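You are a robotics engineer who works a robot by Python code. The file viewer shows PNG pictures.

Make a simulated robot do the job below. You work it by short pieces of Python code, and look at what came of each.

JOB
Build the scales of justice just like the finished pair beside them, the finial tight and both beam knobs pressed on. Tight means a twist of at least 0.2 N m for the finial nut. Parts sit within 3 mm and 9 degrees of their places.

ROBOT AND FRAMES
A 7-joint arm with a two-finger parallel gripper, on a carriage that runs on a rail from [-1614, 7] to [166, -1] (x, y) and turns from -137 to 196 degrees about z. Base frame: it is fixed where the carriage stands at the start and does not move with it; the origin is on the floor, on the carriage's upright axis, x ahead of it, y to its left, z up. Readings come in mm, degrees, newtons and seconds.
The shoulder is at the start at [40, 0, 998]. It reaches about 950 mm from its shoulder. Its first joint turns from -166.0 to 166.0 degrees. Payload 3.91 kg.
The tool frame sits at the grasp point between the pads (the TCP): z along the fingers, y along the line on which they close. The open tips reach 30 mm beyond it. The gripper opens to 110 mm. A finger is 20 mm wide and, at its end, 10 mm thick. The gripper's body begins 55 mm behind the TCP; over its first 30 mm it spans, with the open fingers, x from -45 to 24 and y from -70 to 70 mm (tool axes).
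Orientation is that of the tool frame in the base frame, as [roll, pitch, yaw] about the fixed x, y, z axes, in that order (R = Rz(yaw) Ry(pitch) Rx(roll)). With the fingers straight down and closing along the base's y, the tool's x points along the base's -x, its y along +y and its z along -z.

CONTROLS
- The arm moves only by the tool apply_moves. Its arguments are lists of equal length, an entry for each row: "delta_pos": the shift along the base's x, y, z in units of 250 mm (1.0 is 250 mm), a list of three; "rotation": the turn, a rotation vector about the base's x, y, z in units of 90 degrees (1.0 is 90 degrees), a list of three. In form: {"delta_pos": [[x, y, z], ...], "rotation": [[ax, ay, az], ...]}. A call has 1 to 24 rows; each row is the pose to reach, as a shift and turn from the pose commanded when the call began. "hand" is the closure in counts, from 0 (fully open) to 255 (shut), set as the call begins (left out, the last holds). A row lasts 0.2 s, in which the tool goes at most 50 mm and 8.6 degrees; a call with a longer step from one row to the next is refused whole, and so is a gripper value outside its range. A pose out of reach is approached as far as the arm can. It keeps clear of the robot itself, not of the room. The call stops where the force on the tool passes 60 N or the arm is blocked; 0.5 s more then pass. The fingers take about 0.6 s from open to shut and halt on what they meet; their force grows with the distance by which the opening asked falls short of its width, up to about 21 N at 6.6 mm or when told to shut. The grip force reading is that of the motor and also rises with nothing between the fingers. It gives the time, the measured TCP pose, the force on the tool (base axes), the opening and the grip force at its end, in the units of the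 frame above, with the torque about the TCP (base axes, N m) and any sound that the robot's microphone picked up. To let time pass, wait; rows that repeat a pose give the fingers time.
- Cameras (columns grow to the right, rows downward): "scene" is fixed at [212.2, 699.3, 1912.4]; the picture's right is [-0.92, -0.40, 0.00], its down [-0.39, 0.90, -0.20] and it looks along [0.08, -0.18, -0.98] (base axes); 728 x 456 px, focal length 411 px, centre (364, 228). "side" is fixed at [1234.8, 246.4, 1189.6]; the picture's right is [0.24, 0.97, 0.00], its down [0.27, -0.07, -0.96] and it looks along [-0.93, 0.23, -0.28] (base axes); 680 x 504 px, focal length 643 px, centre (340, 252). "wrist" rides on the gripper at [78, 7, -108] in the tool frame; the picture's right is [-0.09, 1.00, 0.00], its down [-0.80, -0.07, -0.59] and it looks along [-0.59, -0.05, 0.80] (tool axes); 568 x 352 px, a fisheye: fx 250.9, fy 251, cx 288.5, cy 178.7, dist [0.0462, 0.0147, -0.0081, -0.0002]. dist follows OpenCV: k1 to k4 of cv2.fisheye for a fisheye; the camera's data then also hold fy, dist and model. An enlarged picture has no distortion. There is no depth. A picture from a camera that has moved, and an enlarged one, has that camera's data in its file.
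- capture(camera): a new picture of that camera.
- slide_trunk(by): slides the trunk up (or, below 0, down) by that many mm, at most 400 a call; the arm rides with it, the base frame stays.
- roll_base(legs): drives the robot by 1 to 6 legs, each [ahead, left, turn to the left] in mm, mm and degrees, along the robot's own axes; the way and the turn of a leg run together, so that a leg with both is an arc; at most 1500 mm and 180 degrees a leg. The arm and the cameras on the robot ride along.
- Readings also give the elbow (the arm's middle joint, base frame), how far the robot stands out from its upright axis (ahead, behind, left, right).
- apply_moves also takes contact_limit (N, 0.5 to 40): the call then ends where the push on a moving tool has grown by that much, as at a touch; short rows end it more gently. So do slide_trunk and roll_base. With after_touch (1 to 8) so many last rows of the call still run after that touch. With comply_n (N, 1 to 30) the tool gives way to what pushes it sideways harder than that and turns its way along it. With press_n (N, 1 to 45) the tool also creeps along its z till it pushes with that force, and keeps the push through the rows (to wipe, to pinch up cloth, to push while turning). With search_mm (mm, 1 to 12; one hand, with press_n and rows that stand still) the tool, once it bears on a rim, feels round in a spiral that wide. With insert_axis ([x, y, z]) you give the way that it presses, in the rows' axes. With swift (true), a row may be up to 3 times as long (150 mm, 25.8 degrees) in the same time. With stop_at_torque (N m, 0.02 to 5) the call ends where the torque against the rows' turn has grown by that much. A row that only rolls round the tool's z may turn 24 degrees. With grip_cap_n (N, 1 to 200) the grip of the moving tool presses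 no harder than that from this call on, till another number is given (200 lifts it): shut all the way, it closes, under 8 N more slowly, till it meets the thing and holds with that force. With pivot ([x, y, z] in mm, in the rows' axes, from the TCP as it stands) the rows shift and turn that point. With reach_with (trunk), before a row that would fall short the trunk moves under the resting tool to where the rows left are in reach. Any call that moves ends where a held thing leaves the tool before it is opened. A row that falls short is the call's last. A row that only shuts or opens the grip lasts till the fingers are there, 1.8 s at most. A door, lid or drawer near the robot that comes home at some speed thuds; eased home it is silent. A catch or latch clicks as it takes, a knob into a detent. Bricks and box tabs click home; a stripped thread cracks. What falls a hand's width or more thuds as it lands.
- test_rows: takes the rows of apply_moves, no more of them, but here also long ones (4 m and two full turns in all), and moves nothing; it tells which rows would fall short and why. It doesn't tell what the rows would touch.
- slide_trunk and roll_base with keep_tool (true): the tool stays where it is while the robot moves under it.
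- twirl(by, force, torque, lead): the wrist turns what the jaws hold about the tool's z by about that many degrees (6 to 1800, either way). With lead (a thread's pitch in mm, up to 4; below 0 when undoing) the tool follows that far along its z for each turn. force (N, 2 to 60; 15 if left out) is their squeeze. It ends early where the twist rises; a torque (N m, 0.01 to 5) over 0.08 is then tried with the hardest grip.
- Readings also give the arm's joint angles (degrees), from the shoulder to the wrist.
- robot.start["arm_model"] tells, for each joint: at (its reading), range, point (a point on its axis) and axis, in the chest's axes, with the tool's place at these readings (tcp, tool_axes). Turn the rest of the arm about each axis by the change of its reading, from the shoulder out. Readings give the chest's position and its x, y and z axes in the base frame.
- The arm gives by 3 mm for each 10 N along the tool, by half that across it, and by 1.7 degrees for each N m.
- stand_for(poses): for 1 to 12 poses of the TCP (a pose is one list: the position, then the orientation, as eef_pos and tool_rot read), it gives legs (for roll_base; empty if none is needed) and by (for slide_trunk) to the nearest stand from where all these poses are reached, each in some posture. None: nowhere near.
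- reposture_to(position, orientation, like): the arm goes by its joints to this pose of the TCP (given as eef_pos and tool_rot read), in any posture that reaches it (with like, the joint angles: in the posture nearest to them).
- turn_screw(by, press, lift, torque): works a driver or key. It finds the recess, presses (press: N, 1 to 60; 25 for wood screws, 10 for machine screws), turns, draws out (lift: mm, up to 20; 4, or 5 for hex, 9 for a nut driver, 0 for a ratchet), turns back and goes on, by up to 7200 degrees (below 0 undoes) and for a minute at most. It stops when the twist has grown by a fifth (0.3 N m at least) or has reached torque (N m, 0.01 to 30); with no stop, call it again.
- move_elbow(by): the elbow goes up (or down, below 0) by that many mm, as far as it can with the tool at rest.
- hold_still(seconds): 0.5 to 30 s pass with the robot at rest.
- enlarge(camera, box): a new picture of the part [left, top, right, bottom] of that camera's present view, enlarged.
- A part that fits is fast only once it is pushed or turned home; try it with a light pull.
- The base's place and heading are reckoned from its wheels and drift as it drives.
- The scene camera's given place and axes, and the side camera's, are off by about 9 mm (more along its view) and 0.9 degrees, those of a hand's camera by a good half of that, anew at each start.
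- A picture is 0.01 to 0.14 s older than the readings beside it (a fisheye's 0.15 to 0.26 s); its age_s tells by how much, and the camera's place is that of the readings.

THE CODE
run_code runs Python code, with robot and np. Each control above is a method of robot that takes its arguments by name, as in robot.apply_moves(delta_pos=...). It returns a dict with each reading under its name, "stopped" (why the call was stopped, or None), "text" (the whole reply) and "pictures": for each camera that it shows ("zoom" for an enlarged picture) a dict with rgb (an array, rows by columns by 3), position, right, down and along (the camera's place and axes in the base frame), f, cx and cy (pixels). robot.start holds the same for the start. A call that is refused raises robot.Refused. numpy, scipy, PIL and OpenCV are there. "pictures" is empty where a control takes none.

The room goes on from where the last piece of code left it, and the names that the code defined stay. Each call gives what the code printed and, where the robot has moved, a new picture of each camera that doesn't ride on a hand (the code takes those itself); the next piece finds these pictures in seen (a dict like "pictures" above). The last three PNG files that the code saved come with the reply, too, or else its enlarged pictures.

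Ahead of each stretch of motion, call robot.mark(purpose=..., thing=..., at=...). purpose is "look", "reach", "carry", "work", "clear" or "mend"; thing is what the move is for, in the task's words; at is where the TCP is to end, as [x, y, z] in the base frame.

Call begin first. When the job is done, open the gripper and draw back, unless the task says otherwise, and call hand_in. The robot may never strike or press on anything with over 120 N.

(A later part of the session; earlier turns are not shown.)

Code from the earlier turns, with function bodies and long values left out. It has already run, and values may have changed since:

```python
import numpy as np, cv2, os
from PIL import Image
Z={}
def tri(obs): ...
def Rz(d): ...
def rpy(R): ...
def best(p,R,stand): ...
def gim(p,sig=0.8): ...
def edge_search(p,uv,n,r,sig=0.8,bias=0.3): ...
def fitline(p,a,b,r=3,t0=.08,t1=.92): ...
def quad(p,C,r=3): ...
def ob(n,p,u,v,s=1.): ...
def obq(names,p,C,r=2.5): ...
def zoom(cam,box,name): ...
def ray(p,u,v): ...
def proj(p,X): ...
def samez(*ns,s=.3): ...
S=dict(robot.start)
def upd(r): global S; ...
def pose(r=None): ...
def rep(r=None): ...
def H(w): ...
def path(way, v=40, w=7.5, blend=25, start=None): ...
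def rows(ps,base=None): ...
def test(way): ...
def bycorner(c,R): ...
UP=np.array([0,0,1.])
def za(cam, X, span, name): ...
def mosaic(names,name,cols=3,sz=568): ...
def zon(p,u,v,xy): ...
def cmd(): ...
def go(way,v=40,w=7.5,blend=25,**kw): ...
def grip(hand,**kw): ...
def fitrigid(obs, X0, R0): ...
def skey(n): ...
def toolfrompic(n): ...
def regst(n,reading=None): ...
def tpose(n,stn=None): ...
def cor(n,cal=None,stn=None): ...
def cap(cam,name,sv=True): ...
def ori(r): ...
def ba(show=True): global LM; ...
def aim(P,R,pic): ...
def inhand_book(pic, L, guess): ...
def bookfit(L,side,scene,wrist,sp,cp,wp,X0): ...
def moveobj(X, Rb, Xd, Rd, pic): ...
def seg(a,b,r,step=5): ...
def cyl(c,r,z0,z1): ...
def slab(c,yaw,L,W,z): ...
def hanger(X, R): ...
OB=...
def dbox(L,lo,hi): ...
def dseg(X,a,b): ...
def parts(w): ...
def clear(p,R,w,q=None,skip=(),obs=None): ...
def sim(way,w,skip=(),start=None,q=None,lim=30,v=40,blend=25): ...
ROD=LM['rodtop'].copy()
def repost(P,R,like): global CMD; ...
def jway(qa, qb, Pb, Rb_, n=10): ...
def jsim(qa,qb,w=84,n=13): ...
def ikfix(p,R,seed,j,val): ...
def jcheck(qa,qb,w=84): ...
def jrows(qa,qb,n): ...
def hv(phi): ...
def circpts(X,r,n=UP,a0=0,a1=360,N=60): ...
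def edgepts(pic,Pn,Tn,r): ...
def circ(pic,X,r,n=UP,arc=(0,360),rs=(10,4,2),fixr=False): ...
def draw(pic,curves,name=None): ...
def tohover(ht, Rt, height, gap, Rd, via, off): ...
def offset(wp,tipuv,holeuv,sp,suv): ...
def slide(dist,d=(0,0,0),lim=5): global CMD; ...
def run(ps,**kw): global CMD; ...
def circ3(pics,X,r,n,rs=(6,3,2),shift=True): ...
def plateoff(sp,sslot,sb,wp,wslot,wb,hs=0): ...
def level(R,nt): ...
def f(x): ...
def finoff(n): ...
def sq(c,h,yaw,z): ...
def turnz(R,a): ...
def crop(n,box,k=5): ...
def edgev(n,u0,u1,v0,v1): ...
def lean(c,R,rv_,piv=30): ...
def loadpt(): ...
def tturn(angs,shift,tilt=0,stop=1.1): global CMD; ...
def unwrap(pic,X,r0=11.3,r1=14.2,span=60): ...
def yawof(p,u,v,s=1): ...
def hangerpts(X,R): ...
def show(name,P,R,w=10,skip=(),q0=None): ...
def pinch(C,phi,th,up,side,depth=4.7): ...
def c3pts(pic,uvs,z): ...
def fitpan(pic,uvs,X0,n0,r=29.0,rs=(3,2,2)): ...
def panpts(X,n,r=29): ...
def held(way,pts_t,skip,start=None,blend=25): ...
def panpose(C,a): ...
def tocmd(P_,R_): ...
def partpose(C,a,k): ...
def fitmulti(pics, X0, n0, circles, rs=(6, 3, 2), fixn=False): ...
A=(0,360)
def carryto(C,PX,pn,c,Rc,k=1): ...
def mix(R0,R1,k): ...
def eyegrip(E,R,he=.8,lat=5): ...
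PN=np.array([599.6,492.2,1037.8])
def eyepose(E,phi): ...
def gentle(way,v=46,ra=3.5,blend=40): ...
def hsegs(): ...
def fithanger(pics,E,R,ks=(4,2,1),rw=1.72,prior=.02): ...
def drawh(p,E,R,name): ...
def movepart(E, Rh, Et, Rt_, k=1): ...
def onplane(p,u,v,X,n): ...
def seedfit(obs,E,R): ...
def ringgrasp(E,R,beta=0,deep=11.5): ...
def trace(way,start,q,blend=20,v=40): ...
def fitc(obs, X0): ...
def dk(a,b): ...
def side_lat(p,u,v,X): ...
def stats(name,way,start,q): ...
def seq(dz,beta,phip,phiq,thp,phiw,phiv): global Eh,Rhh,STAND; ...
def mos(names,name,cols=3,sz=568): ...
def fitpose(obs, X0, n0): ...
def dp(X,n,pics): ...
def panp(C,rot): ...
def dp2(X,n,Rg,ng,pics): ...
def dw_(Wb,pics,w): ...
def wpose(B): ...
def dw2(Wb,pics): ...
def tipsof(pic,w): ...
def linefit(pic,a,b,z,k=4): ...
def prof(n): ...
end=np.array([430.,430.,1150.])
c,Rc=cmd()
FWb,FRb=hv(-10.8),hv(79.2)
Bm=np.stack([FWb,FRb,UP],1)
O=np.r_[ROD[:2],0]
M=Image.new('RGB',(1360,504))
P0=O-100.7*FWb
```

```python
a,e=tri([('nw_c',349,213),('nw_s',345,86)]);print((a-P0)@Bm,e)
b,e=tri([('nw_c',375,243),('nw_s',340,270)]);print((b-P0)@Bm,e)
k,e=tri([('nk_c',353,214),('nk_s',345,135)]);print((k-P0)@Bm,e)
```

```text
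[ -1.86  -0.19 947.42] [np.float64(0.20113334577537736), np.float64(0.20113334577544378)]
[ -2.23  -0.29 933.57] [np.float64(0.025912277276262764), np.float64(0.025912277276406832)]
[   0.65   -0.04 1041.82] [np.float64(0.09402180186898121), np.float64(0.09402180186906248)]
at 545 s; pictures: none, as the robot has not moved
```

```python
robot.mark(purpose='clear',thing='scales of justice',at=cmd()[0].tolist())
grip(0)
za('side',(ROD[0],ROD[1],940),400,'last_s')
```

```text
t 546.2 pos [ 431.4  430.5 1150.1] rot [-179.8    7.9 -145.3] F [-0.3  0.   0.2] T [0.02, 0.0, -0.03] w 110.0 ff 0.1 q [-45.9  19.1 -68.9 104.5  17.9  61.6   6.9] stop None
    mean force: [-0.05, 0.01, 0.08] | joints allow a turn about the tool's z of: [200.0, -190.0]
   err [1.4 0.5 0.1] [-0.22 -0.03 -0.33]
at 546 s; pictures: scene, side, last_s.png
```

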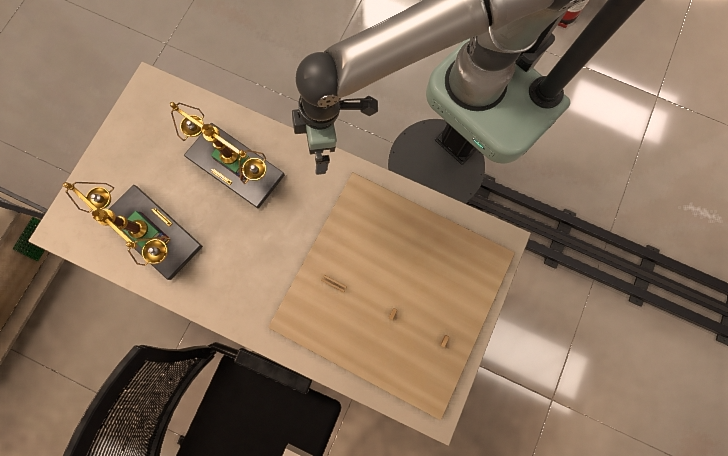

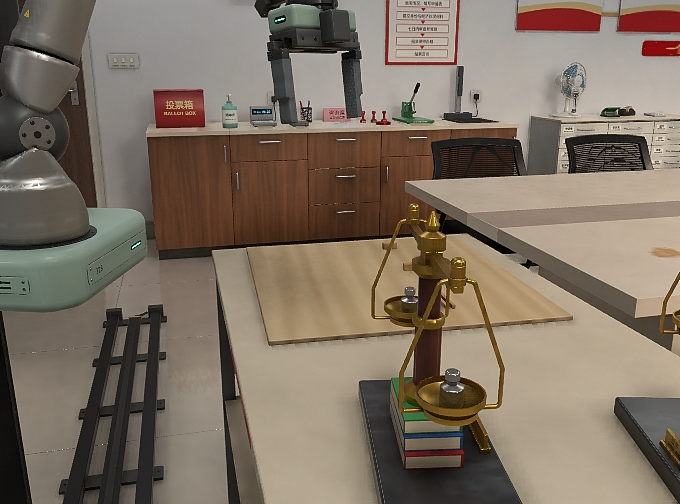

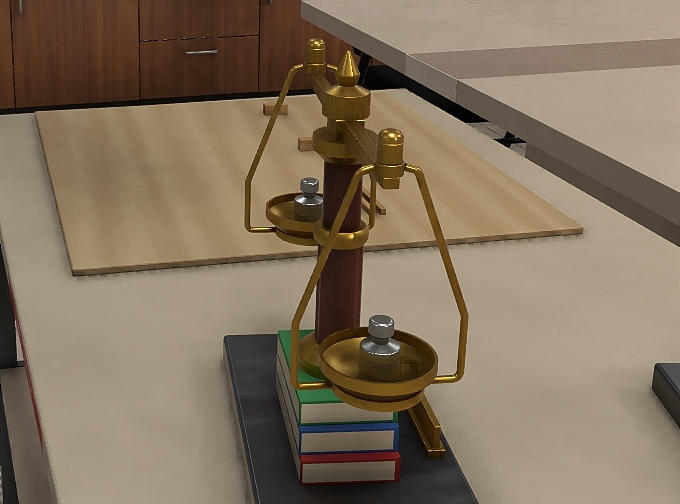

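Request:
hand_in()

```text
Handed in.
```

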